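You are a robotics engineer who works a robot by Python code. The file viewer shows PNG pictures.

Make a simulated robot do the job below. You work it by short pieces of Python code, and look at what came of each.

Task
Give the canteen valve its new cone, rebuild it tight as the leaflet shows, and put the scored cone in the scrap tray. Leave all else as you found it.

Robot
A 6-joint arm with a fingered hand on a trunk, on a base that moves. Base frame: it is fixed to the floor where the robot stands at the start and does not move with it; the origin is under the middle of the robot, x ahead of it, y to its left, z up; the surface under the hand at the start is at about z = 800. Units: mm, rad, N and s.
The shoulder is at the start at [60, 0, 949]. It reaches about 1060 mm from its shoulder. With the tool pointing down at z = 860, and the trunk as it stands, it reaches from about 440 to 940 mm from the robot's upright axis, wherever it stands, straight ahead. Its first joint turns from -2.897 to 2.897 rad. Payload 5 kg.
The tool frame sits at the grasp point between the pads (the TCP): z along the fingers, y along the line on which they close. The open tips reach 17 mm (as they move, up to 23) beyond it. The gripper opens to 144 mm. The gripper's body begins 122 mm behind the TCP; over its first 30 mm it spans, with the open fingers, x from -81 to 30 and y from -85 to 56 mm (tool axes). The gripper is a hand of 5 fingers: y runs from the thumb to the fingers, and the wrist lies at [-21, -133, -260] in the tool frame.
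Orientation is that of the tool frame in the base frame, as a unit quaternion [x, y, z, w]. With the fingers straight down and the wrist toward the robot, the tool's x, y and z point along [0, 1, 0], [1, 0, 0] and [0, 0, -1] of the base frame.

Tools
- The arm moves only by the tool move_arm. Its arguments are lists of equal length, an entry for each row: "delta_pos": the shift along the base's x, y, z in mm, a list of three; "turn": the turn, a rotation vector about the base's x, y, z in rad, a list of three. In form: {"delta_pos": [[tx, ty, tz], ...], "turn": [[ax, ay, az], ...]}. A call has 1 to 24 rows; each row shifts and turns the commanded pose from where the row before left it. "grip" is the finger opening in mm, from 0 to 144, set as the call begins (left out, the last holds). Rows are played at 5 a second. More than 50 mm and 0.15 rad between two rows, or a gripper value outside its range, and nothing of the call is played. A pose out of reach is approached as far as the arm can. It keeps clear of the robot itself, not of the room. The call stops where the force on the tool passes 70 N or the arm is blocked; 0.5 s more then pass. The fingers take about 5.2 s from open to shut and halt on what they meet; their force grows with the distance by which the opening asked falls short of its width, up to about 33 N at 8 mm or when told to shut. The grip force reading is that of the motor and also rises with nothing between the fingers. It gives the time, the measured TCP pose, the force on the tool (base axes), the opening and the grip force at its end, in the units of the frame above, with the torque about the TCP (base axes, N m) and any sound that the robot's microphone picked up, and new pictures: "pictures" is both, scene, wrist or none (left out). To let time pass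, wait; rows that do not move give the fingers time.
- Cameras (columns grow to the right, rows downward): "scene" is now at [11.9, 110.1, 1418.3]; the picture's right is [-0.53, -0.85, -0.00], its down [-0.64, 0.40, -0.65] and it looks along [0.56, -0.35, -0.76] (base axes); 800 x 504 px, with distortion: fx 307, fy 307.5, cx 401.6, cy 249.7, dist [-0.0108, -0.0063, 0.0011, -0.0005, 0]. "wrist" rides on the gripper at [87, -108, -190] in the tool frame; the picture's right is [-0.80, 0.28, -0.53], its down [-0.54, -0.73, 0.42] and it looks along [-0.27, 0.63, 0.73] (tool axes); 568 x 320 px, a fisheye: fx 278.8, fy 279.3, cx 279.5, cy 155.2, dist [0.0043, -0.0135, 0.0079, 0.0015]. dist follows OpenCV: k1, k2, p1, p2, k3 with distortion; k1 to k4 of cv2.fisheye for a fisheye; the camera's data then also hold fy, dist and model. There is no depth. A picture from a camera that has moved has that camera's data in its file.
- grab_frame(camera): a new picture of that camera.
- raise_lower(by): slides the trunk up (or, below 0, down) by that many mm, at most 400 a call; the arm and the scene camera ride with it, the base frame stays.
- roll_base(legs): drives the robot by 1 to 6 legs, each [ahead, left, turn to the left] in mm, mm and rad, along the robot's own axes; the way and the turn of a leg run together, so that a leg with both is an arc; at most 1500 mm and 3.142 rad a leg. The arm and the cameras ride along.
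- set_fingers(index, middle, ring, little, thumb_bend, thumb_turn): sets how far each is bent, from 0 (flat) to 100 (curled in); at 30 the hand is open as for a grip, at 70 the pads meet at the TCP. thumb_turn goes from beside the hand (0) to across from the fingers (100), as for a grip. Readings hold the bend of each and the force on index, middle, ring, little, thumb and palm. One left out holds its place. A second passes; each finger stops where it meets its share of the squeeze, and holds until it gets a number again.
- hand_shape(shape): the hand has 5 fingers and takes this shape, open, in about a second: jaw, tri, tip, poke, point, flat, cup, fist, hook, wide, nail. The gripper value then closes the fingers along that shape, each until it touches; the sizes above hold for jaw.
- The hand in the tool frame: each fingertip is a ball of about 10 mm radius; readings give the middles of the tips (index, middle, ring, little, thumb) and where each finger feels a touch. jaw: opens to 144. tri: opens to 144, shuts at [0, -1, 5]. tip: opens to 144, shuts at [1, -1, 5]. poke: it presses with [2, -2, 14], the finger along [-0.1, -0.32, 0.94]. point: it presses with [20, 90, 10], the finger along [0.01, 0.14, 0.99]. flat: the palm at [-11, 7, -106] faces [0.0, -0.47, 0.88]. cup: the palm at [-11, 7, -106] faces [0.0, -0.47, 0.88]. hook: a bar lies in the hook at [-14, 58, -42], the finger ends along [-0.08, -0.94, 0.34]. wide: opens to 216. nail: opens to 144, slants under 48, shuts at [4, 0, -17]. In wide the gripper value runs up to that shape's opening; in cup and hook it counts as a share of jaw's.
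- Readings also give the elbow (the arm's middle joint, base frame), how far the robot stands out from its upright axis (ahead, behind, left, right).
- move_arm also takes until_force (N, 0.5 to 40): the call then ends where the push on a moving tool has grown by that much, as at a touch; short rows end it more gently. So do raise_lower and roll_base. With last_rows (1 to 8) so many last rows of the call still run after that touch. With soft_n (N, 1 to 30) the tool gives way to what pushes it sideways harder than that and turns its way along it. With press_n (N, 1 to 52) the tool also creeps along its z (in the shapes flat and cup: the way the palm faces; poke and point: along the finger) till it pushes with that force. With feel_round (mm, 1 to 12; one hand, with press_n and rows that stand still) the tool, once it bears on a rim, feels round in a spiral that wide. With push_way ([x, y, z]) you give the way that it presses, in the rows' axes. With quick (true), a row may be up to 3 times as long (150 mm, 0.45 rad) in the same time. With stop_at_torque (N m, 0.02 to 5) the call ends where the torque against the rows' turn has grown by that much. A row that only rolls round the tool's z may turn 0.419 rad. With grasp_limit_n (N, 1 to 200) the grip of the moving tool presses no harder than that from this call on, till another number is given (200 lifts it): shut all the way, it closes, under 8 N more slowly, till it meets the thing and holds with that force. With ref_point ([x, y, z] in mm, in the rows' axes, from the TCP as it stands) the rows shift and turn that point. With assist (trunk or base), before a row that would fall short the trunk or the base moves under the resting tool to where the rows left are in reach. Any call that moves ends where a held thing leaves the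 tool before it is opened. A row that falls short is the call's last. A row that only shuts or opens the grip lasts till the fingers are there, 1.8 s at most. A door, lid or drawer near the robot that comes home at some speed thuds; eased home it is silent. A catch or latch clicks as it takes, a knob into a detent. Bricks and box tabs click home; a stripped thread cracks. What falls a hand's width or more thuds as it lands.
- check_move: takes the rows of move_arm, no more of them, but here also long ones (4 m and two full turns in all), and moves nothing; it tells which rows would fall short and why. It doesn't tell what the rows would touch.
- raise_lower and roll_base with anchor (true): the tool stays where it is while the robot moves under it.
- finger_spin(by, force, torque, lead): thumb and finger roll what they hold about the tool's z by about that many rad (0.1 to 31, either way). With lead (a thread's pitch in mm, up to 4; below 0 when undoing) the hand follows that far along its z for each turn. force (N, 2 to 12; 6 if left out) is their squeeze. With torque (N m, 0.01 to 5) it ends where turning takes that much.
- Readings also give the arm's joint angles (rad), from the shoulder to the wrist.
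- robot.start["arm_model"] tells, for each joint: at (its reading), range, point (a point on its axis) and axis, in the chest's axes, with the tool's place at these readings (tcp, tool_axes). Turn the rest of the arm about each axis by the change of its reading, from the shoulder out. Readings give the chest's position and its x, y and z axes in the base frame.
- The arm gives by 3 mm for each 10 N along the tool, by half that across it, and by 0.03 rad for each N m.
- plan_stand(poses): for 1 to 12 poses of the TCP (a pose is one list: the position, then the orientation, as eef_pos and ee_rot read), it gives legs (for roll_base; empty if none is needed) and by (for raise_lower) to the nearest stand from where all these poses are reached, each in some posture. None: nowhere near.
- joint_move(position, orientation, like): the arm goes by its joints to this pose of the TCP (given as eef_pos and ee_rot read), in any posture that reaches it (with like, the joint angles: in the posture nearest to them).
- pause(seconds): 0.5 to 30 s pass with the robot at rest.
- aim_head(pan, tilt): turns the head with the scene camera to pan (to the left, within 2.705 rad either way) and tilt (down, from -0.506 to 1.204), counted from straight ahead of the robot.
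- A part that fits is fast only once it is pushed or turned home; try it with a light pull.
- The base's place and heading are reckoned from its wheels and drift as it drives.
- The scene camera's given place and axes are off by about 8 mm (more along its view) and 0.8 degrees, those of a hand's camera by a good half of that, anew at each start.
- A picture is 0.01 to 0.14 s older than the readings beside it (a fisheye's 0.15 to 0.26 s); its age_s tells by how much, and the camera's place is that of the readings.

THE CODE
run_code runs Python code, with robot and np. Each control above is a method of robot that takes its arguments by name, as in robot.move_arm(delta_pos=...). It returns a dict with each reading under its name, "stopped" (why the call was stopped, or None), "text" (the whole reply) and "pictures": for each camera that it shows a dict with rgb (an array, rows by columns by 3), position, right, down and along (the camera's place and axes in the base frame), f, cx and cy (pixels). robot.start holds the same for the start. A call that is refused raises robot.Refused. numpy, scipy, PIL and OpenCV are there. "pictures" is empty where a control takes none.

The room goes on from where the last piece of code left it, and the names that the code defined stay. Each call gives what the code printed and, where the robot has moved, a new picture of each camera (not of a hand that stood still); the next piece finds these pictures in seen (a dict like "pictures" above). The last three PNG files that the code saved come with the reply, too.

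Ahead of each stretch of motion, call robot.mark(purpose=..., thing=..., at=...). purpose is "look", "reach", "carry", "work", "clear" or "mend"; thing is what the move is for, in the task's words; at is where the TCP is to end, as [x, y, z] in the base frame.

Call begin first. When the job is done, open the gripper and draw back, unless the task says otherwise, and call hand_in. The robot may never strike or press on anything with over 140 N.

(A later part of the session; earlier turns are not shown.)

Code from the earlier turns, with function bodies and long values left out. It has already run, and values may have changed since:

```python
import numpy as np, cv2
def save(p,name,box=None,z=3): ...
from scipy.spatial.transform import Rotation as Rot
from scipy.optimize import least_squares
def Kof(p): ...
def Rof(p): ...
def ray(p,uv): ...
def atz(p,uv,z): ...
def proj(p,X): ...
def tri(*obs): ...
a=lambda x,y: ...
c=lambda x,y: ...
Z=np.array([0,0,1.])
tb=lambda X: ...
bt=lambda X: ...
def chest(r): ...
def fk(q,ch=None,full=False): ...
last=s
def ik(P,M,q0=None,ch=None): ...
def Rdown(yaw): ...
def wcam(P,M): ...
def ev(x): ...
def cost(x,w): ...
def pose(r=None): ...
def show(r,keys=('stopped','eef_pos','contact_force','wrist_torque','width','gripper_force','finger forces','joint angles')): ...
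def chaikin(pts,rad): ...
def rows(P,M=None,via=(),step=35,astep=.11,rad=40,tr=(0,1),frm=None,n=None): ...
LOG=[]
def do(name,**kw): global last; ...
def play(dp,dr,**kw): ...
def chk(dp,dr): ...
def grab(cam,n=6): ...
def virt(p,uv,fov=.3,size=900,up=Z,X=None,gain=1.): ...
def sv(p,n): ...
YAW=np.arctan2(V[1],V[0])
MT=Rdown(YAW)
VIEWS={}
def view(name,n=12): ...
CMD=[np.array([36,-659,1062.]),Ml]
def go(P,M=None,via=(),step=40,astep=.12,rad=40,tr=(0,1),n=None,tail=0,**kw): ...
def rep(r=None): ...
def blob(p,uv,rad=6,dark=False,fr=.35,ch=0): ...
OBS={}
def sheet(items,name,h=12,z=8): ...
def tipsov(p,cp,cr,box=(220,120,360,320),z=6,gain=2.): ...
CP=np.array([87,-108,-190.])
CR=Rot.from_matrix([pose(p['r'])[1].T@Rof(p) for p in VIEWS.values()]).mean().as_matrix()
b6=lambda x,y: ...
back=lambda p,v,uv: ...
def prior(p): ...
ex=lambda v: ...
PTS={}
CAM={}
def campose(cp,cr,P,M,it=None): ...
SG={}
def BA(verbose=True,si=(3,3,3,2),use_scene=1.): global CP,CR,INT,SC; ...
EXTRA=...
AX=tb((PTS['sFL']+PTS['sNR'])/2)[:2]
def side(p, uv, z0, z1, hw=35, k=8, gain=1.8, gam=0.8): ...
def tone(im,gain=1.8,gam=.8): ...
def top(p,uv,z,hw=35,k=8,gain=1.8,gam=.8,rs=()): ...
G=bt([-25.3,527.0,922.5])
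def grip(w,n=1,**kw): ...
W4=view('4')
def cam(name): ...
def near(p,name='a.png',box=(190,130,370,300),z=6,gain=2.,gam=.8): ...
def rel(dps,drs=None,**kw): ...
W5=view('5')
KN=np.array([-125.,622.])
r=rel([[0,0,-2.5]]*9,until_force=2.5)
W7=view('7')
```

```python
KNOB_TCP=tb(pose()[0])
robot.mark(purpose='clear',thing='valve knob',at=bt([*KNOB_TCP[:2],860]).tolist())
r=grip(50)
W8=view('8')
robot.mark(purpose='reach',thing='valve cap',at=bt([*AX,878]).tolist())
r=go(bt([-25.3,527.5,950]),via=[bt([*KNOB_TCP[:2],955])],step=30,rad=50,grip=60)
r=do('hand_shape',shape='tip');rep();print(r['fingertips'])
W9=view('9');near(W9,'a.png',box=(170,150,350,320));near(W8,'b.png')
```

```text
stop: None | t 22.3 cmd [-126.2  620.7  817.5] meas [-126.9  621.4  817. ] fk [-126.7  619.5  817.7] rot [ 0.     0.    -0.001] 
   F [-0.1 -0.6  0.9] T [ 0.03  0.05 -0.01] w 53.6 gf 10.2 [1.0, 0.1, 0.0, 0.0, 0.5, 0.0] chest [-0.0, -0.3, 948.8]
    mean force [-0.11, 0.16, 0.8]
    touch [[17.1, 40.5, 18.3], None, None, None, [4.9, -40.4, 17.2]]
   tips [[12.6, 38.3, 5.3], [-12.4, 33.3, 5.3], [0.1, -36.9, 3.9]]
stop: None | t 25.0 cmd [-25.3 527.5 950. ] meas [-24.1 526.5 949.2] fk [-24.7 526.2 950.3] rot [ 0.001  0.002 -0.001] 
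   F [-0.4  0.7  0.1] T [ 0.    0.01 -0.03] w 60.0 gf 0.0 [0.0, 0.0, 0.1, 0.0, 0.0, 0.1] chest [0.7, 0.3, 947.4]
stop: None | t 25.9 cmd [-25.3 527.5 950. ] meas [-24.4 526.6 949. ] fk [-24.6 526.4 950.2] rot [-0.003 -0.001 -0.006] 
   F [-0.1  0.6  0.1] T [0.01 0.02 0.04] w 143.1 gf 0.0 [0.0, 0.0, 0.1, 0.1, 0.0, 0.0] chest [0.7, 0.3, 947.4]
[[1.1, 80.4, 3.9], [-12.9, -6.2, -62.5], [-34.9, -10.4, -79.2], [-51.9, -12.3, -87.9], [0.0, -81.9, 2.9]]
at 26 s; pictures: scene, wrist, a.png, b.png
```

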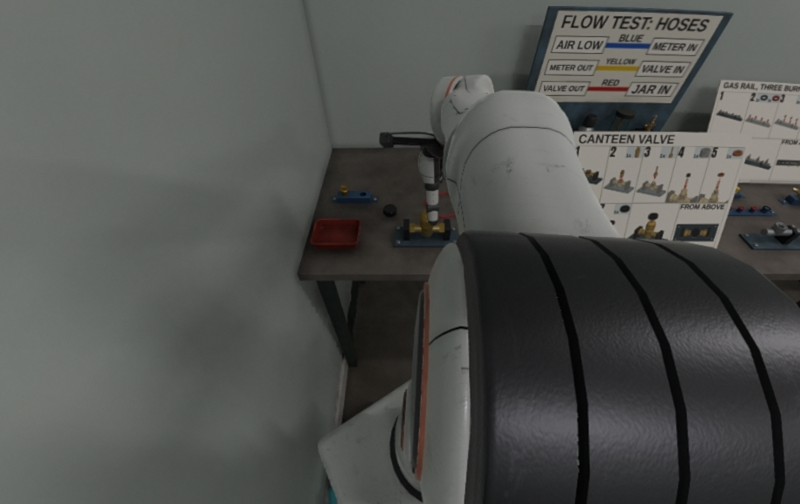

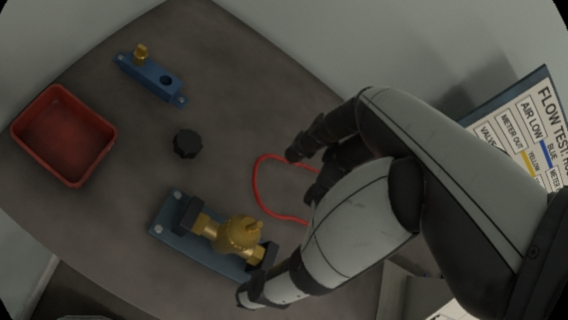

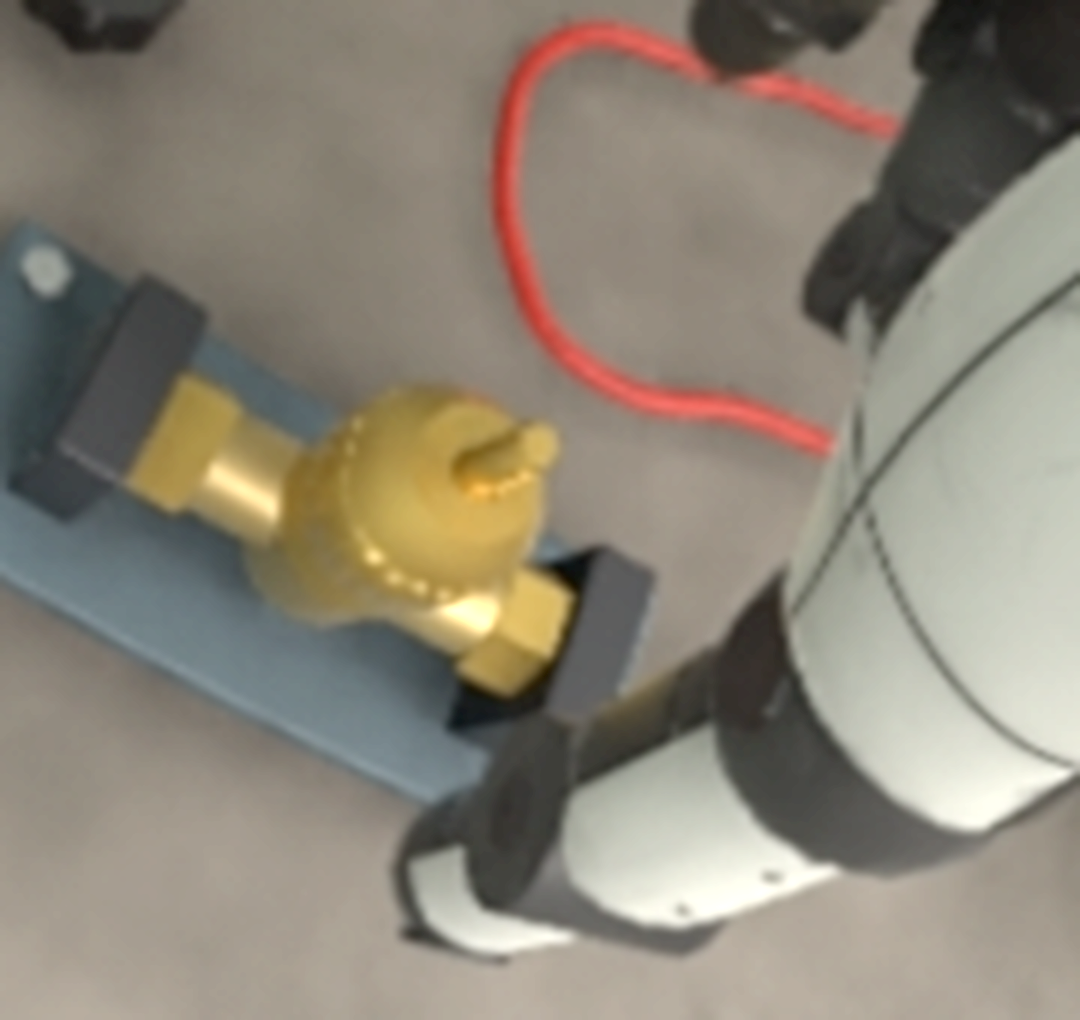

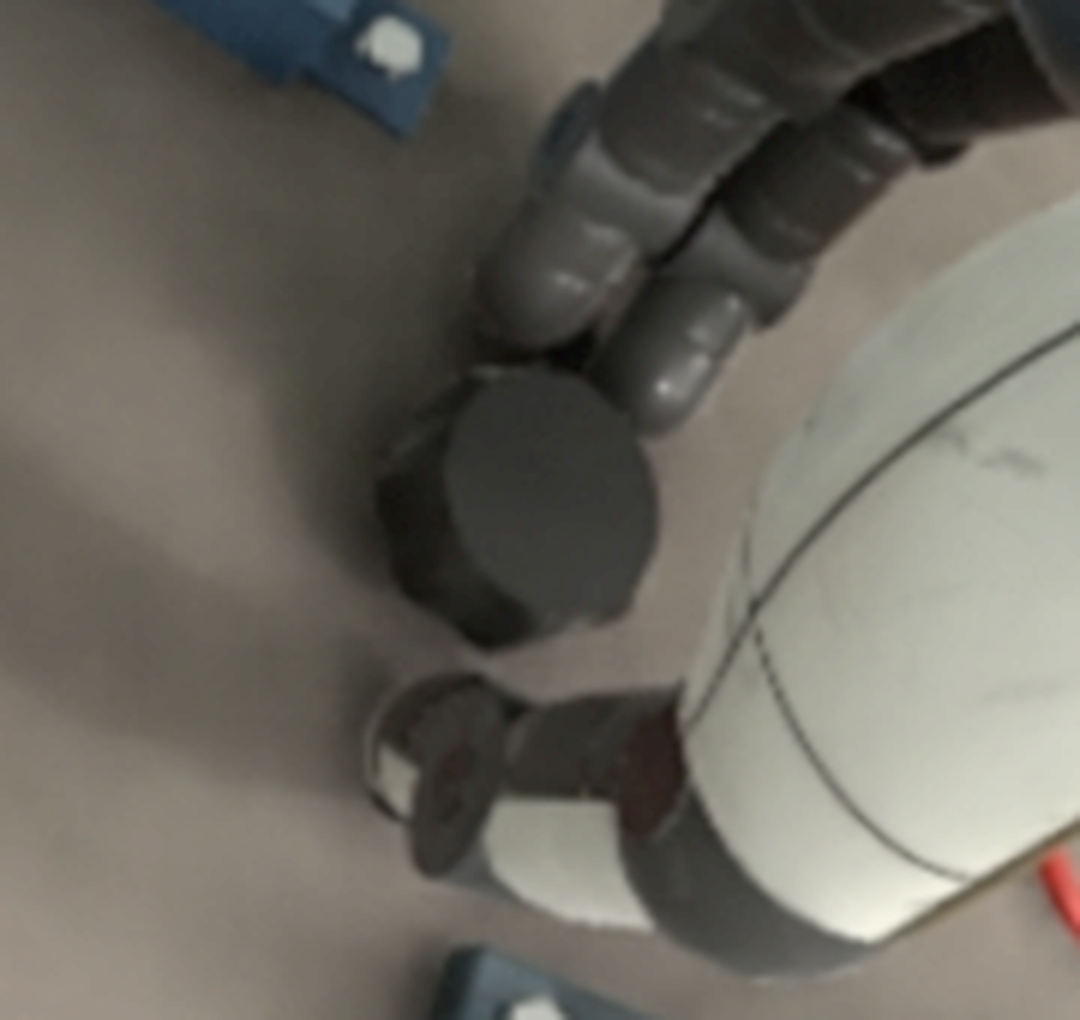

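```python
def addobs(name,keys):
    C=cam(name);o={}
    for k in keys:
        uv=proj(C,PTS[k]);dist=np.linalg.norm(PTS[k]-C['position'])
        if k=='hole': o[k]=blob(C,uv,int(round(279*14/dist)),True,ch=2)
        elif k[0] in 'sh': o[k]=blob(C,uv,int(round(279*8.5/dist)))
    OBS[name]={**OBS.get(name,{}),**o};return [(C,uv,name+k) for k,uv in o.items()]
it=addobs('4',['sFL','sNL','sNR','hL','hR','hole'])+addobs('5',['sFL','sNL','sNR','hL','hR','hole'])+addobs('7',['sFL','hL','hR','hole'])+addobs('9',['sFL','sNL','hL','hR','hole'])
OBS['7']['blue']=c(1272,745);SG['blue']=1.
sheet(it,'a.png')
EXTRA.append(lambda X:(X['tNL'][2]-799.6)/.7)
BA(si=(.7,.5,.5,.5))
AX=tb((PTS['sFL']+PTS['sNR'])/2)[:2];print(AX)
HOLE=tb(PTS['hole']);CONE=tb(PTS['hL']+PTS['hR']-PTS['hole'])[:2];print(HOLE,CONE)
sv(np.hstack([side(CAM['9'],AX,800,940,k=7),side(CAM['7'],CONE,760,900,k=7,hw=25),side(CAM['0'],CONE,760,900,k=7,hw=25),side(SC,CONE,760,900,k=7,hw=25)]),'b.png')
sv(np.hstack([top(CAM['9'],AX,916,hw=20,k=14,gain=1.3),top(CAM['7'],CONE,852,hw=20,k=14,gain=1.3),top(CAM['9'],CONE,852,hw=20,k=14,gain=1.3)]),'c.png')
```

```text
0 rms 0.3 max knob 0.87 [ 202.9  481.8 1063.7] [ 0.001 -0.002  0.556]
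2b rms 0.22 max blue 0.64 [ 45.1 499.8 999. ] [-0.001  0.    -0.004]
3 rms 0.15 max sNL 0.35 [-31.1 535.  954.9] [-0.002  0.001 -0.001]
1 rms 0.1 max lBL 0.12 [ 540.   376.9 1062. ] [ 0.138 -0.082 -0.666]
4 rms 0.2 max hR 0.35 [-25.8 525.2 922.3] [-0.002 -0.001 -0.003]
5 rms 0.1 max hR 0.17 [-25.7 524.8 931. ] [-0.001 -0.    -0.003]
7 rms 0.17 max hR 0.43 [-126.2  620.   817.3] [-0.002  0.    -0.002]
9 rms 0.15 max sFL 0.25 [-23.8 526.3 949.2] [-0.001 -0.001 -0.004]
scene {'sFL': [0.1, 0.1], 'sNL': [0.0, 0.2], 'sNR': [-0.2, -0.0], 'sFR': [0.0, -0.1], 'hL': [-0.1, -0.0], 'hR': [0.2, 0.3], 'hole': [-0.2, 0.3], 'tNL': [0.1, -0.3], 'tFL': [0.0, -0.2], 'knob': [0.0, -0.2]}
tips [[-0.9, 0.8], [-0.6, 0.4], [0.2, -0.0], [0.2, 0.6], [0.2, -0.6], [0.4, -0.6], [1.4, 0.6]]
cost 34.79769469681206 16 mount [ 3.753 -0.904 -0.926] [-0.006 -0.004  0.001] [0.73  1.032 1.041] [0.003 0.003 0.002] scene [ 5.287 -7.702 -4.735] [ 0.004  0.003 -0.012] int [-0.149 -0.017  0.07  -0.141  0.198 -0.022 -0.053] [0.609 0.482 0.485 0.449 0.691 0.496 0.497]
bTL [ 272.1  885.4 1236.3] [2.1 2.7 1.8]
blue [118.  694.4 806.6] [1.3 1.9 1.4]
h1t [209.6 760.  805.5] [1.7 2.  1.9]
h2c [195.  652.6 805.7] [1.3 1.5 1.4]
hL [-295.8  691.3  803.9] [1.1 0.9 1.1]
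hR [-170.7  689.2  803.9] [0.8 0.8 1.1]
hole [-205.9  689.7  820.5] [0.9 0.8 1.1]
knob [-25.6 527.2 925.8] [0.6 0.8 1.2]
lBL [294.9 453.  802.6] [1.1 1.3 2.7]
pTL [ 295.4  874.8 1229.5] [2.1 2.8 1.8]
sFL [-100.2  553.2  812.7] [0.6 0.7 0.8]
sFR [ 49.6 551.3 812.7] [0.6 0.7 0.9]
sNL [-100.7  502.9  812.7] [0.6 0.7 0.8]
sNR [ 49.1 501.  812.7] [0.6 0.8 0.8]
tFL [-340.9  985.6  799.1] [3.8 1.9 1.6]
tNL [-349.4  412.8  799.3] [1.8 1.6 0.7]
[-25.546 527.088]
[-205.949  689.712  820.533] [-260.513  690.78 ]
at 26 s; pictures: a.png, b.png, c.png
```

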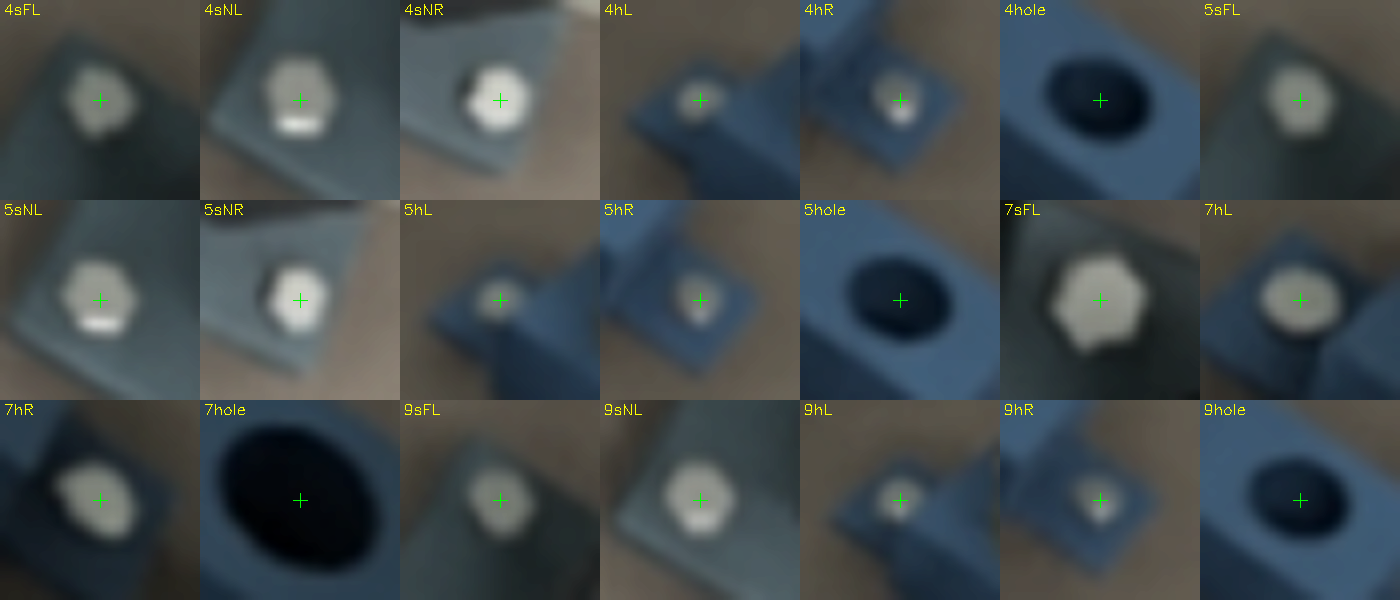

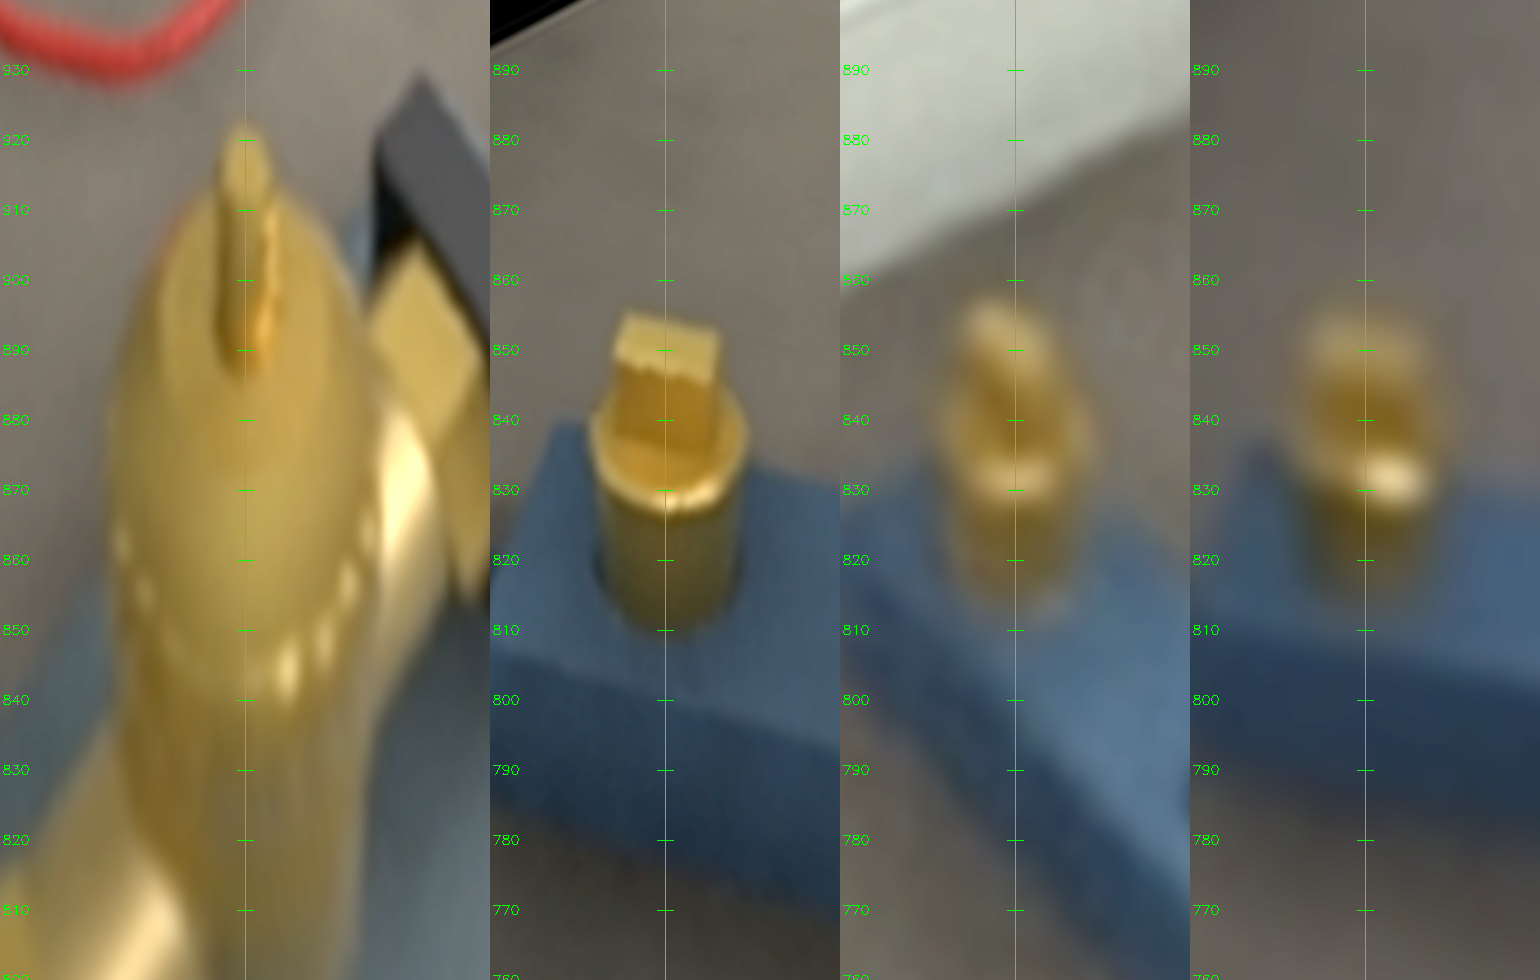

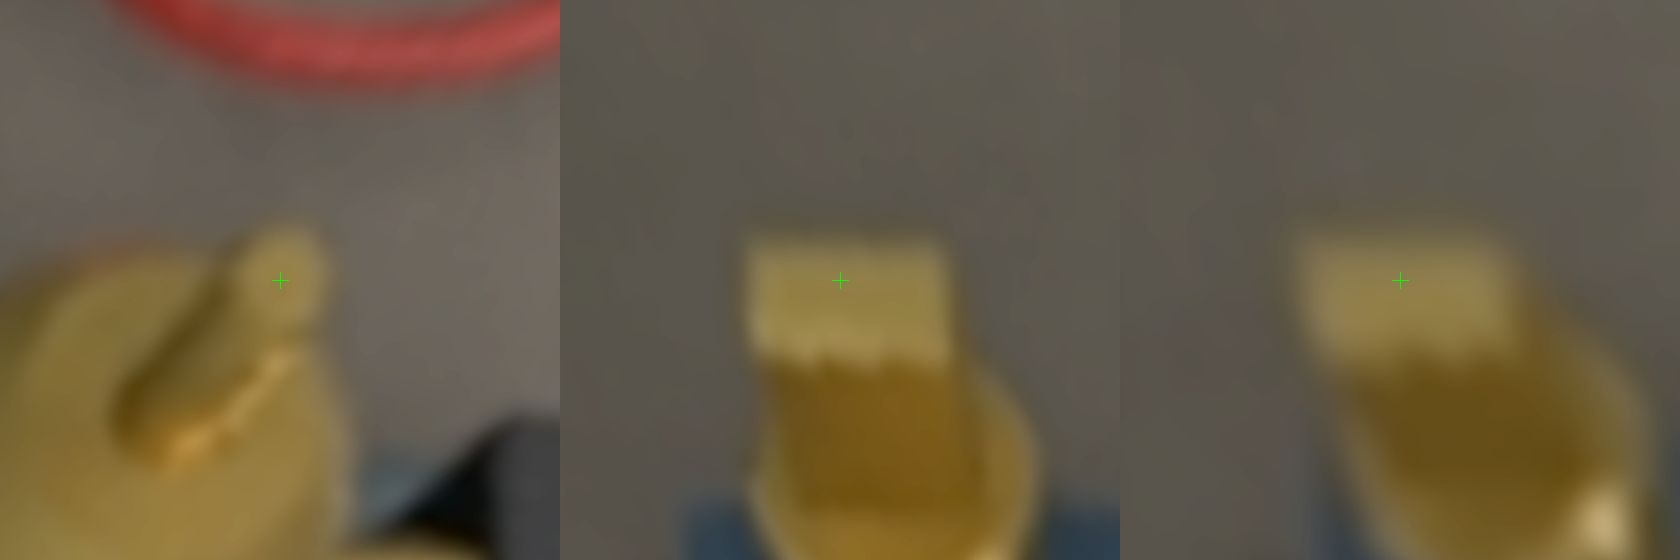

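```python
for n_,kw,r_ in LOG: print(n_,r_.get("joints allow a turn about the tool's z of"),r_['elbow'])
G=bt([-25.6,528.2,876]);d_=(G-CMD[0]).tolist()
for sgn in (1,-1):
    print(robot.check_move(delta_pos=[d_]+[[0,0,0]]*8,turn=[[0,0,0]]+[[0,0,sgn*.15]]*8)['text'])
```

```text
move_arm [2.269, -1.222] [43.0, -92.8, 1290.1]
move_arm [2.793, -1.745] [6.8, 59.3, 1297.6]
hand_shape None [5.7, 61.6, 1292.4]
move_arm [4.014, -1.92] [17.2, 29.7, 1302.1]
move_arm [0.0, 0.0] [16.8, 31.1, 1302.9]
move_arm [0.0, 0.0] [16.8, 31.1, 1302.9]
move_arm [0.0, 0.0] [16.8, 31.2, 1300.3]
move_arm [0.0, 0.0] [135.7, -29.4, 1292.8]
move_arm [0.0, 0.0] [144.1, -35.1, 1293.2]
move_arm [0.0, 0.0] [144.3, -32.4, 1291.5]
move_arm [4.014, -1.92] [12.6, 33.3, 1300.6]
hand_shape None [12.6, 33.3, 1300.6]
every row is in reach
fingertips at the last pose, as now bent (base frame): [[526.0, -208.0, 871.0], [465.0, -272.0, 937.0], [475.0, -292.0, 954.0], [484.0, -307.0, 963.0], [396.0, -307.0, 873.0]]
every row is in reach
fingertips at the last pose, as now bent (base frame): [[448.0, -338.0, 871.0], [450.0, -249.0, 937.0], [429.0, -241.0, 954.0], [413.0, -236.0, 963.0], [477.0, -177.0, 873.0]]
at 26 s; pictures: scene, wrist
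```

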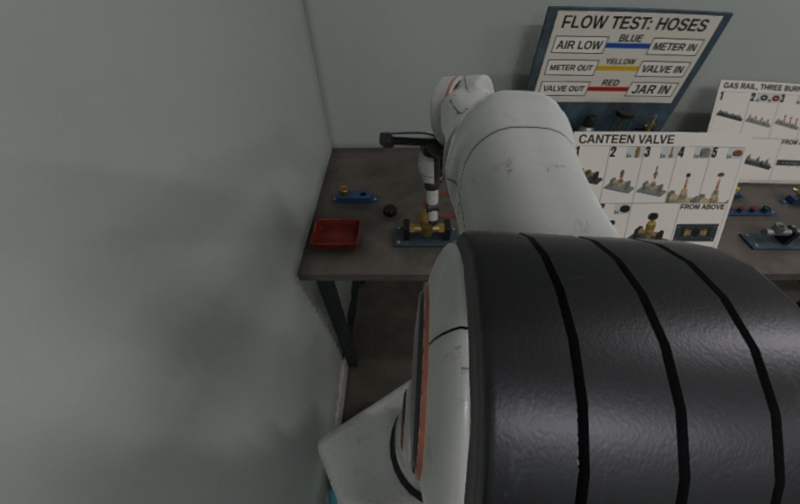

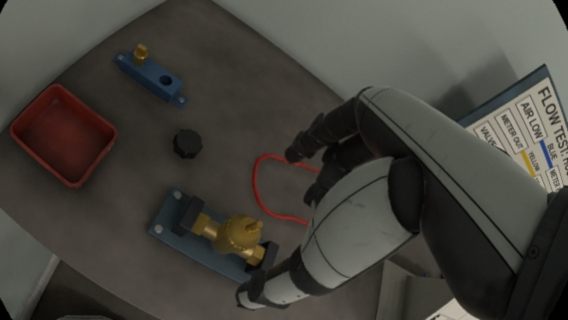

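```python
LM=['sFL','sNL','sNR','hL','hR','hole']
def locate(name,keys=('sFL','sNL','hL','hR','hole'),pr=True):
    p=VIEWS[name];p.pop('pose',None);C=cam(name);o={}
    for k in keys:
        uv=proj(C,PTS[k]);dist=np.linalg.norm(PTS[k]-C['position']);rad=int(round(279*(14 if k=='hole' else 8.5)/dist))
        if not(rad<uv[0]<567-rad and rad<uv[1]<319-rad): continue
        o[k]=blob(C,uv,rad,k=='hole',ch=2 if k=='hole' else 0)
    P0_,M0_=prior(p);X=np.array([PTS[k] for k in o]);uv=np.array(list(o.values()))
    f=lambda x:np.r_[x[:3]/.6,x[3:]/300/.0015,((proj(campose(CP,CR,P0_+x[:3],ex(x[3:]/300)@M0_),X)-uv)/.2).ravel()]
    r=least_squares(f,np.zeros(6),loss='soft_l1',f_scale=2);p['pose']=(P0_+r.x[:3],ex(r.x[3:]/300)@M0_);p['obs']=o
    if pr: print(name,'TCP by picture',tb(p['pose'][0]).round(1),tb(Rot.from_matrix(p['pose'][1]@MT.T).as_rotvec()),'res',(np.abs(r.fun[6:]).reshape(-1,2).max(1)*.2).round(2))
    return cam(name)
G=bt([-25.8,528.8,876])
robot.mark(purpose='reach',thing='valve cap',at=G.tolist())
r=go(G,grip=50,n=16)
view('10');C=locate('10');near(C);print(r['fingertips'])
```

```text
stop: None | t 29.4 cmd [-25.8 528.8 876. ] meas [-25.9 529.  875.1] fk [-25.7 528.6 875.8] rot [-0.002  0.001 -0.002] 
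   F [0.2 0.4 0.8] T [0.01 0.01 0.01] w 50.2 gf 0.0 [0.0, 0.1, 0.1, 0.0, 0.0, 0.0] chest [0.8, 0.3, 947.4]
10 TCP by picture [-25.1 528.5 875.7] [-0.001 -0.001 -0.003] res [0.25 0.25 2.22 0.25 0.47]
[[1.0, 34.2, 5.9], [-13.2, -5.1, -67.0], [-35.1, -9.1, -77.3], [-50.7, -12.1, -87.8], [-0.5, -36.6, 4.1]]
at 29 s; pictures: scene, wrist, a.png
```

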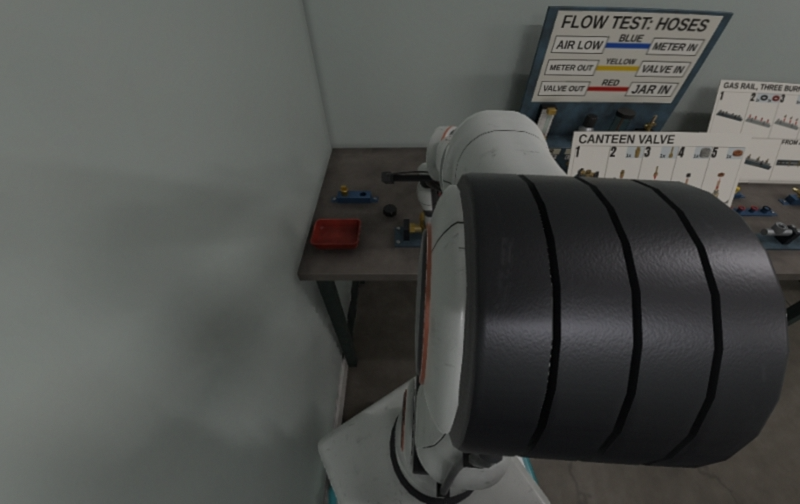

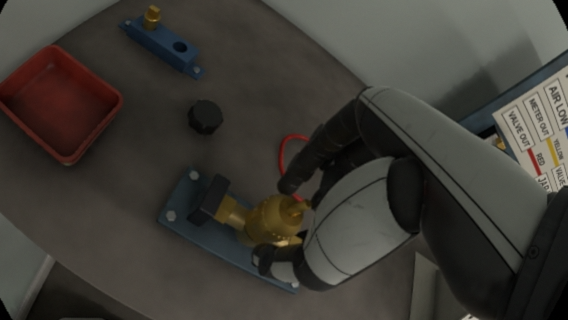

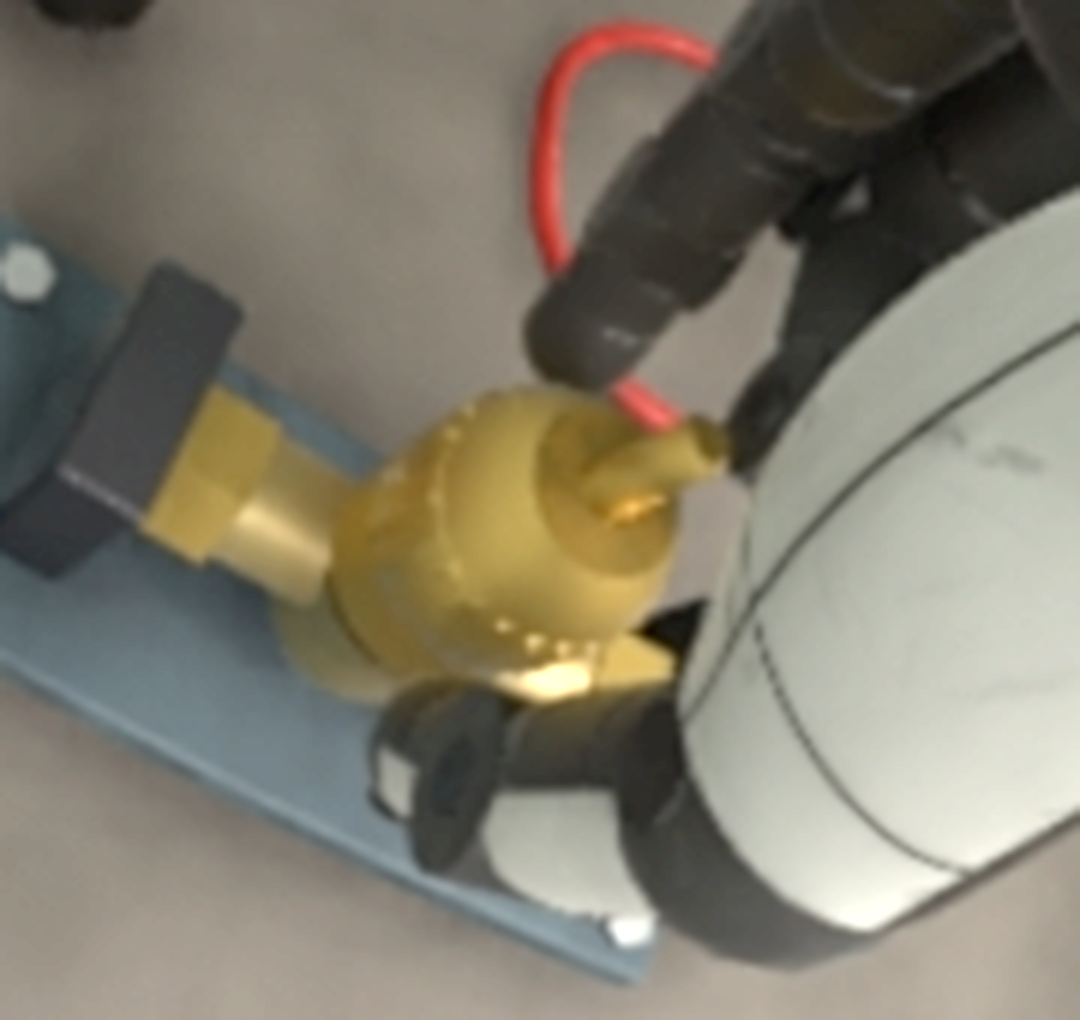

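```python
def rings(p,uv,rz,box=(190,130,370,300),z=6,gain=1.7,im=None,col=(0,255,0),tool=False):
    im=near(p,None,box,z,gain) if im is None else im;t=np.linspace(0,2*np.pi,48,endpoint=False)
    for r_,z_ in rz:
        X=np.c_[uv[0]+r_*np.cos(t),uv[1]+r_*np.sin(t),z_+0*t]
        X=p['pose'][0]+X@p['pose'][1].T if tool else bt(X)
        for q in (proj(p,X)-box[:2]+.5)*z-.5: cv2.circle(im,tuple(q.round().astype(int).tolist()),1,col,-1)
    return im
sv(rings(CAM['10'],AX,[(3.5,916.3),(11,894),(18.5,880),(19.5,876),(18.5,852)],box=(225,175,335,265),z=11),'a.png')
robot.mark(purpose='work',thing='valve cap',at=G.tolist())
r=rel([[0,-.5,-1]],grip=43,grasp_limit_n=200)
r=do('finger_spin',by=-6.3,force=10,torque=1.5,lead=-2);print(r['text']);rep()
view('11');C=locate('11',('sFL','sNL','hR','hole'))
sv(rings(C,AX,[(3.5,916.3),(11,894),(18.5,880),(19.5,876),(18.5,852)],box=(225,175,335,265),z=11),'b.png')
```

```text
stop: None | t 30.1 cmd [-25.8 528.3 875. ] meas [-27.3 528.1 873.5] fk [-26.9 527.4 874.3] rot [-0.005  0.003 -0.004] 
   F [-0.4 -1.7 -0.1] T [ 0.04  0.01 -0.02] w 43.7 gf 0.1 [0.1, 0.0, 0.0, 0.1, 1.5, 0.1] chest [0.7, 0.3, 947.4]
    touch [None, None, None, None, [0.3, -20.8, 4.3]]
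   tips [[0.6, 29.9, 4.9], [-12.2, -5.7, -67.9], [-0.1, -30.5, 3.9]]
clock: 32.3
eef_pos: [463.2, -257.9, 874.4]
ee_rot: [0.875, 0.484, 0.0, -0.002]
contact_force: [0.3, 0.1, 0.0]
mean force: [-0.12, 0.13, 0.27]
wrist_torque: [0.02, -0.04, 0.0]
width: 32.5
gripper_force: 10.4
shape: tip
bend: [61.0, 100.0, 100.0, 100.0, 60.0, 100.0]
finger forces: [9.0, 0.0, 0.0, 0.0, 9.6, 0.0]
fingertips: [[0.6, 24.8, 6.4], [-12.0, -4.6, -81.8], [-34.9, -7.2, -92.1], [-51.9, -8.2, -100.6], [-0.1, -30.3, 4.6]]
touch: [[1.5, 17.2, 5.4], -, -, -, [-0.1, -21.0, 3.6]]
joint angles: [0.634, -0.197, 0.0, 2.283, -0.007, 0.482, -0.286]
elbow: [34.3, 18.6, 1302.6]
trunk travel left (down, up): [-358.0, 232.0]
robot x, y, heading: [2.3, -1.6, -0.004]
stands out: [524.0, 319.0, 319.0, 349.0]
chest position: [0.7, 0.3, 947.4]
chest axes: [[1.0, 0.0, -0.0003], [0.0, 1.0, 0.0001], [0.0003, -0.0001, 1.0]]
head pan, tilt: [-0.557, 0.857]
fingers rolled: 0.0
strokes: 0
stopped: the wrist has no room to roll
stop: the wrist has no room to roll | t 32.3 cmd [-25.8 528.3 875. ] meas [-25.6 529.5 874.4] fk [-26.9 527.8 875. ] rot [-0.003  0.002 -0.004] 
   F [-0.2  0.2  0. ] T [0.02 0.04 0.  ] w 32.5 gf 10.4 [9.0, 0.0, 0.0, 0.0, 9.6, 0.0] chest [0.7, 0.3, 947.4]
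    mean force [-0.12, 0.13, 0.27]
    touch [[1.5, 17.2, 5.4], None, None, None, [-0.1, -21.0, 3.6]]
    fingers rolled 0.0
    strokes 0
11 TCP by picture [-25.8 528.1 874. ] [-0.003  0.002 -0.003] res [0.08 0.07 0.13 0.07]
at 32 s; pictures: scene, wrist, a.png, b.png
```

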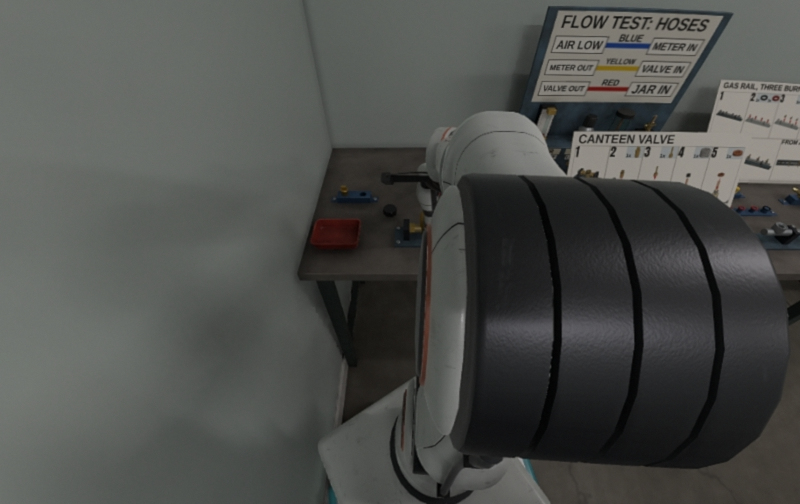

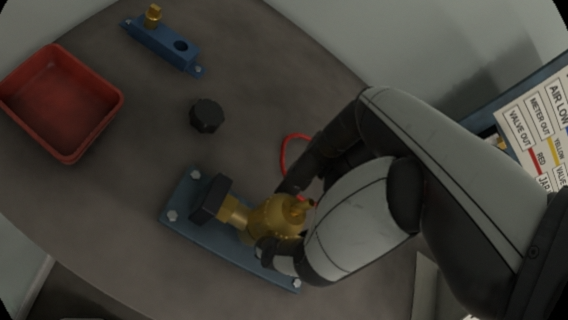

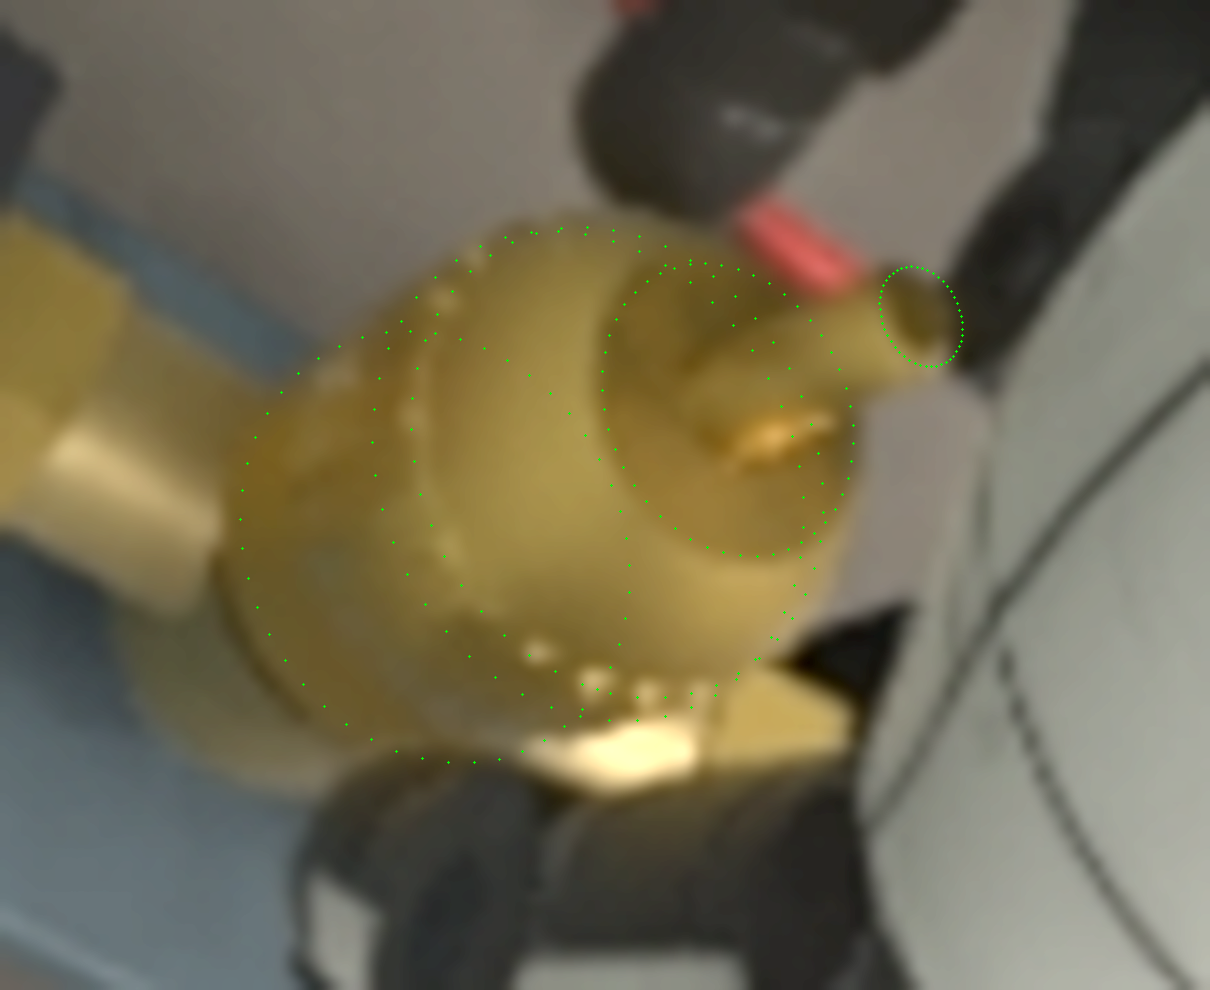

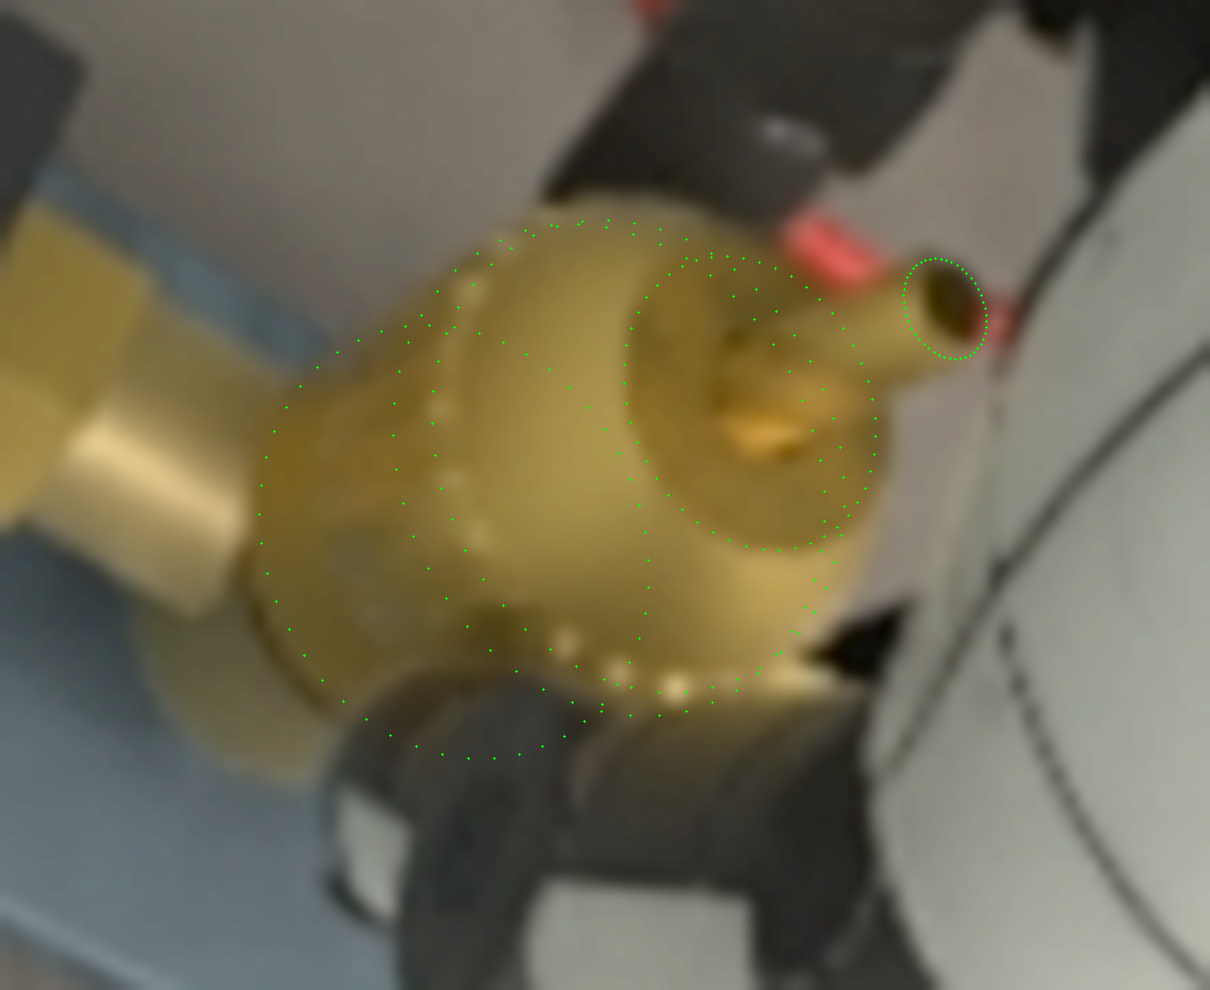

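```python
for n_,kw,r_ in LOG[-4:]: print(n_,r_.get("joints allow a turn about the tool's z of"),r_['bend'],r_['width'])
for sgn in (1,-1):
    print(robot.check_move(delta_pos=[[0,0,0]]*20,turn=[[0,0,sgn*.15]]*20)['text'])
q=np.array(last['joint angles']);Pc=fk(q)[0]
for sgn in (1,-1):
    q=np.array(last['joint angles'])
    for a_ in np.arange(0,2.3,.1):
        q,e=ik(Pc,Rdown(YAW+sgn*a_),q)
        if round(a_*10)%2==0: print(round(sgn*a_,1),q,round(e,1),tb(fk(q,full=True)[2][[3,5]]).round().tolist())
```

```text
hand_shape None [30.0, 91.0, 95.0, 96.0, 30.0, 97.0] 143.1
move_arm [0.0, 0.0] [56.0, 93.0, 95.0, 96.0, 56.0, 100.0] 50.2
move_arm [0.0, 0.0] [59.0, 93.0, 95.0, 96.0, 59.0, 100.0] 43.7
finger_spin None [61.0, 100.0, 100.0, 100.0, 60.0, 100.0] 32.5
would fall short: row 15, 16, 17, 18, 19, 20 (row 15: joint 6 at its end (1 is at the shoulder); short by 1.0 mm and 0.157 rad; another posture of the arm reaches the last pose; with assist the robot looks for a place from which the rows are in reach)
fingertips at the last pose, as now bent (base frame): [[443.0, -241.0, 868.0], [474.0, -251.0, 956.0], [491.0, -235.0, 966.0], [502.0, -222.0, 974.0], [486.0, -276.0, 870.0]]
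every row is in reach
fingertips at the last pose, as now bent (base frame): [[440.0, -247.0, 868.0], [472.0, -248.0, 956.0], [484.0, -228.0, 966.0], [491.0, -212.0, 974.0], [490.0, -269.0, 870.0]]
0.0 [ 0.634 -0.198  0.     2.285 -0.003  0.478 -0.292] 0.0 [[-35.0, 20.0, 1302.0], [-6.0, 395.0, 1134.0]]
0.2 [ 0.706 -0.17   0.     2.259  0.321  0.557 -0.842] 0.0 [[-36.0, 30.0, 1303.0], [20.0, 402.0, 1134.0]]
0.4 [ 0.766 -0.124  0.     2.214  0.476  0.698 -1.254] 0.0 [[-34.0, 46.0, 1304.0], [44.0, 414.0, 1134.0]]
0.6 [ 0.81  -0.065  0.     2.155  0.514  0.86  -1.561] 0.0 [[-29.0, 66.0, 1303.0], [65.0, 430.0, 1134.0]]
0.8 [ 0.839  0.001  0.     2.084  0.488  1.027 -1.806] 0.0 [[-22.0, 89.0, 1301.0], [83.0, 451.0, 1134.0]]
1.0 [ 0.853  0.071  0.     2.004  0.425  1.191 -2.017] 0.0 [[-14.0, 112.0, 1298.0], [96.0, 474.0, 1134.0]]
1.2 [ 0.854  0.142  0.     1.919  0.34   1.35  -2.209] 0.0 [[-7.0, 136.0, 1292.0], [104.0, 500.0, 1134.0]]
1.4 [ 0.844  0.212  0.     1.831  0.24   1.504 -2.391] 0.0 [[-1.0, 159.0, 1285.0], [107.0, 527.0, 1134.0]]
1.6 [ 0.825  0.278  0.     1.743  0.129  1.653 -2.571] 0.0 [[3.0, 181.0, 1277.0], [105.0, 553.0, 1134.0]]
1.8 [ 0.798  0.339  0.     1.659  0.008  1.797 -2.752] 0.0 [[4.0, 201.0, 1268.0], [97.0, 579.0, 1134.0]]
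2.0 [ 0.767  0.394  0.     1.581 -0.123  1.934 -2.939] 0.0 [[3.0, 219.0, 1259.0], [85.0, 603.0, 1134.0]]
2.2 [ 0.699  0.409  0.     1.552 -0.222  1.967 -3.002] 25.6 [[-8.0, 226.0, 1257.0], [48.0, 616.0, 1137.0]]
-0.0 [ 0.634 -0.198  0.     2.285 -0.003  0.478 -0.292] 0.0 [[-35.0, 20.0, 1302.0], [-6.0, 395.0, 1134.0]]
-0.2 [ 0.556 -0.206  0.     2.292 -0.414  0.504  0.294] 0.0 [[-33.0, 17.0, 1302.0], [-33.0, 393.0, 1134.0]]
-0.4 [ 0.479 -0.192  0.     2.279 -0.729  0.623  0.735] 0.0 [[-31.0, 22.0, 1302.0], [-60.0, 397.0, 1134.0]]
-0.6 [ 0.41  -0.158  0.     2.247 -0.914  0.787  1.021] 0.0 [[-31.0, 34.0, 1303.0], [-85.0, 406.0, 1134.0]]
-0.8 [ 0.355 -0.108  0.     2.197 -1.016  0.963  1.212] 0.0 [[-33.0, 52.0, 1304.0], [-108.0, 420.0, 1134.0]]
-1.0 [ 0.315 -0.046  0.     2.134 -1.07   1.138  1.349] 0.0 [[-38.0, 73.0, 1303.0], [-128.0, 438.0, 1134.0]]
-1.2 [ 0.291  0.022  0.     2.06  -1.097  1.307  1.454] 0.0 [[-45.0, 96.0, 1300.0], [-144.0, 460.0, 1134.0]]
-1.4 [ 0.281  0.092  0.     1.978 -1.109  1.467  1.54 ] 0.0 [[-52.0, 120.0, 1296.0], [-155.0, 484.0, 1134.0]]
-1.6 [ 0.284  0.163  0.     1.892 -1.112  1.619  1.613] 0.0 [[-59.0, 144.0, 1290.0], [-161.0, 511.0, 1134.0]]
-1.8 [ 0.297  0.232  0.     1.804 -1.109  1.765  1.678] 0.0 [[-64.0, 166.0, 1283.0], [-162.0, 538.0, 1134.0]]
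-2.0 [ 0.318  0.296  0.     1.717 -1.103  1.903  1.741] 0.0 [[-66.0, 188.0, 1275.0], [-158.0, 564.0, 1134.0]]
-2.2 [ 0.346  0.356  0.     1.635 -1.093  2.032  1.804] 0.0 [[-66.0, 207.0, 1266.0], [-148.0, 589.0, 1134.0]]
at 32 s; pictures: scene, wrist
```

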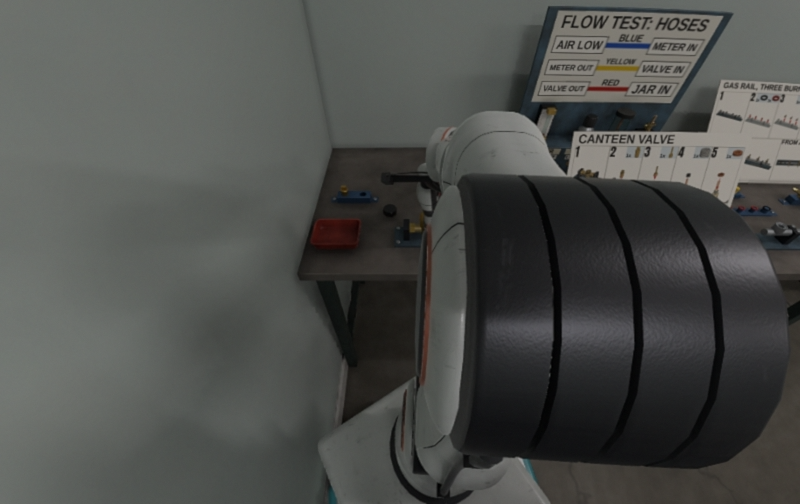

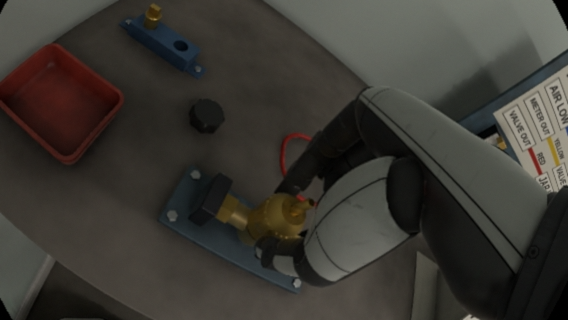

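```python
robot.mark(purpose='work',thing='valve cap',at=CMD[0].tolist())
r=grip(20)
OFF=np.array([.4,-1.6,0])   # cap axis in the tool frame
def yawof(M=None):
    M=CMD[1] if M is None else M
    y=tb(M[:,1]);return np.arctan2(-y[0],y[1])
def turn(angs,dz=0,**kw):
    angs=np.array(angs,float);ref=CMD[1]@OFF;y0=yawof()
    dp=np.outer(angs/angs.sum()*dz,Z);dr=np.outer(angs,Z)
    r=do('move_arm',delta_pos=dp.tolist(),turn=dr.tolist(),ref_point=ref.tolist(),**kw)
    tot=angs.sum() if not r['stopped'] else yawof(pose()[1])-y0
    Rz=ex(tot*Z);CMD[0]=CMD[0]+ref-Rz@ref+Z*dz*tot/angs.sum();CMD[1]=Rz@CMD[1]
    if 'press_n' in kw: CMD[0][2]=pose()[0][2]
    rep(r);print('   yaw',round(yawof(pose()[1]),3),'tips',[r['fingertips'][i] for i in(0,1,4)]);return r
r=turn([.03,.05,.08,.12]+[.145]*10+[.1,.05],dz=.6,stop_at_torque=1.2)
view('12');C=cam('12');save(C,'b.png',z=2)
sv(rings(C,OFF,[(3.5,-42),(11,-20),(18.5,-6),(18.5,22)],box=(225,175,335,265),z=11,tool=True),'a.png')
```

```text
stop: None | t 33.0 cmd [-25.8 528.3 875. ] meas [-24.9 528.8 873.9] fk [-26.1 527.7 875. ] rot [-0.003 -0.001 -0.006] 
   F [ 6.8 -2.1 -0.2] T [-0.01  0.04 -0.28] w 30.7 gf 32.7 [28.8, 0.0, 0.0, 0.1, 30.8, 0.1] chest [0.5, 0.1, 947.4]
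    mean force [-1.36, -0.11, 0.06]
    touch [[2.2, 16.9, 6.1], None, None, None, [1.7, -21.8, 4.1]]
   tips [[2.9, 23.9, 5.1], [-13.1, -4.2, -81.9], [0.8, -29.0, 4.2]]
stop: None | t 36.7 cmd [-27.8 526.6 875.6] meas [-28.9 529.9 874.2] fk [-29.2 527.6 875.6] rot [0.002 0.004 1.889] 
   F [-1.9  6.   0.3] T [ 0.07 -0.05 -0.02] w 28.4 gf 32.8 [32.1, 0.1, 0.1, 0.1, 30.9, 0.0] chest [1.6, 0.1, 948.8]
    touch [[0.7, 17.4, 6.9], None, None, None, [5.9, -20.0, 3.7]]
   yaw 1.889 tips [[0.3, 23.9, 5.1], [-11.8, -2.7, -82.8], [8.6, -27.9, 4.3]]
at 37 s; pictures: scene, wrist, b.png, a.png
```

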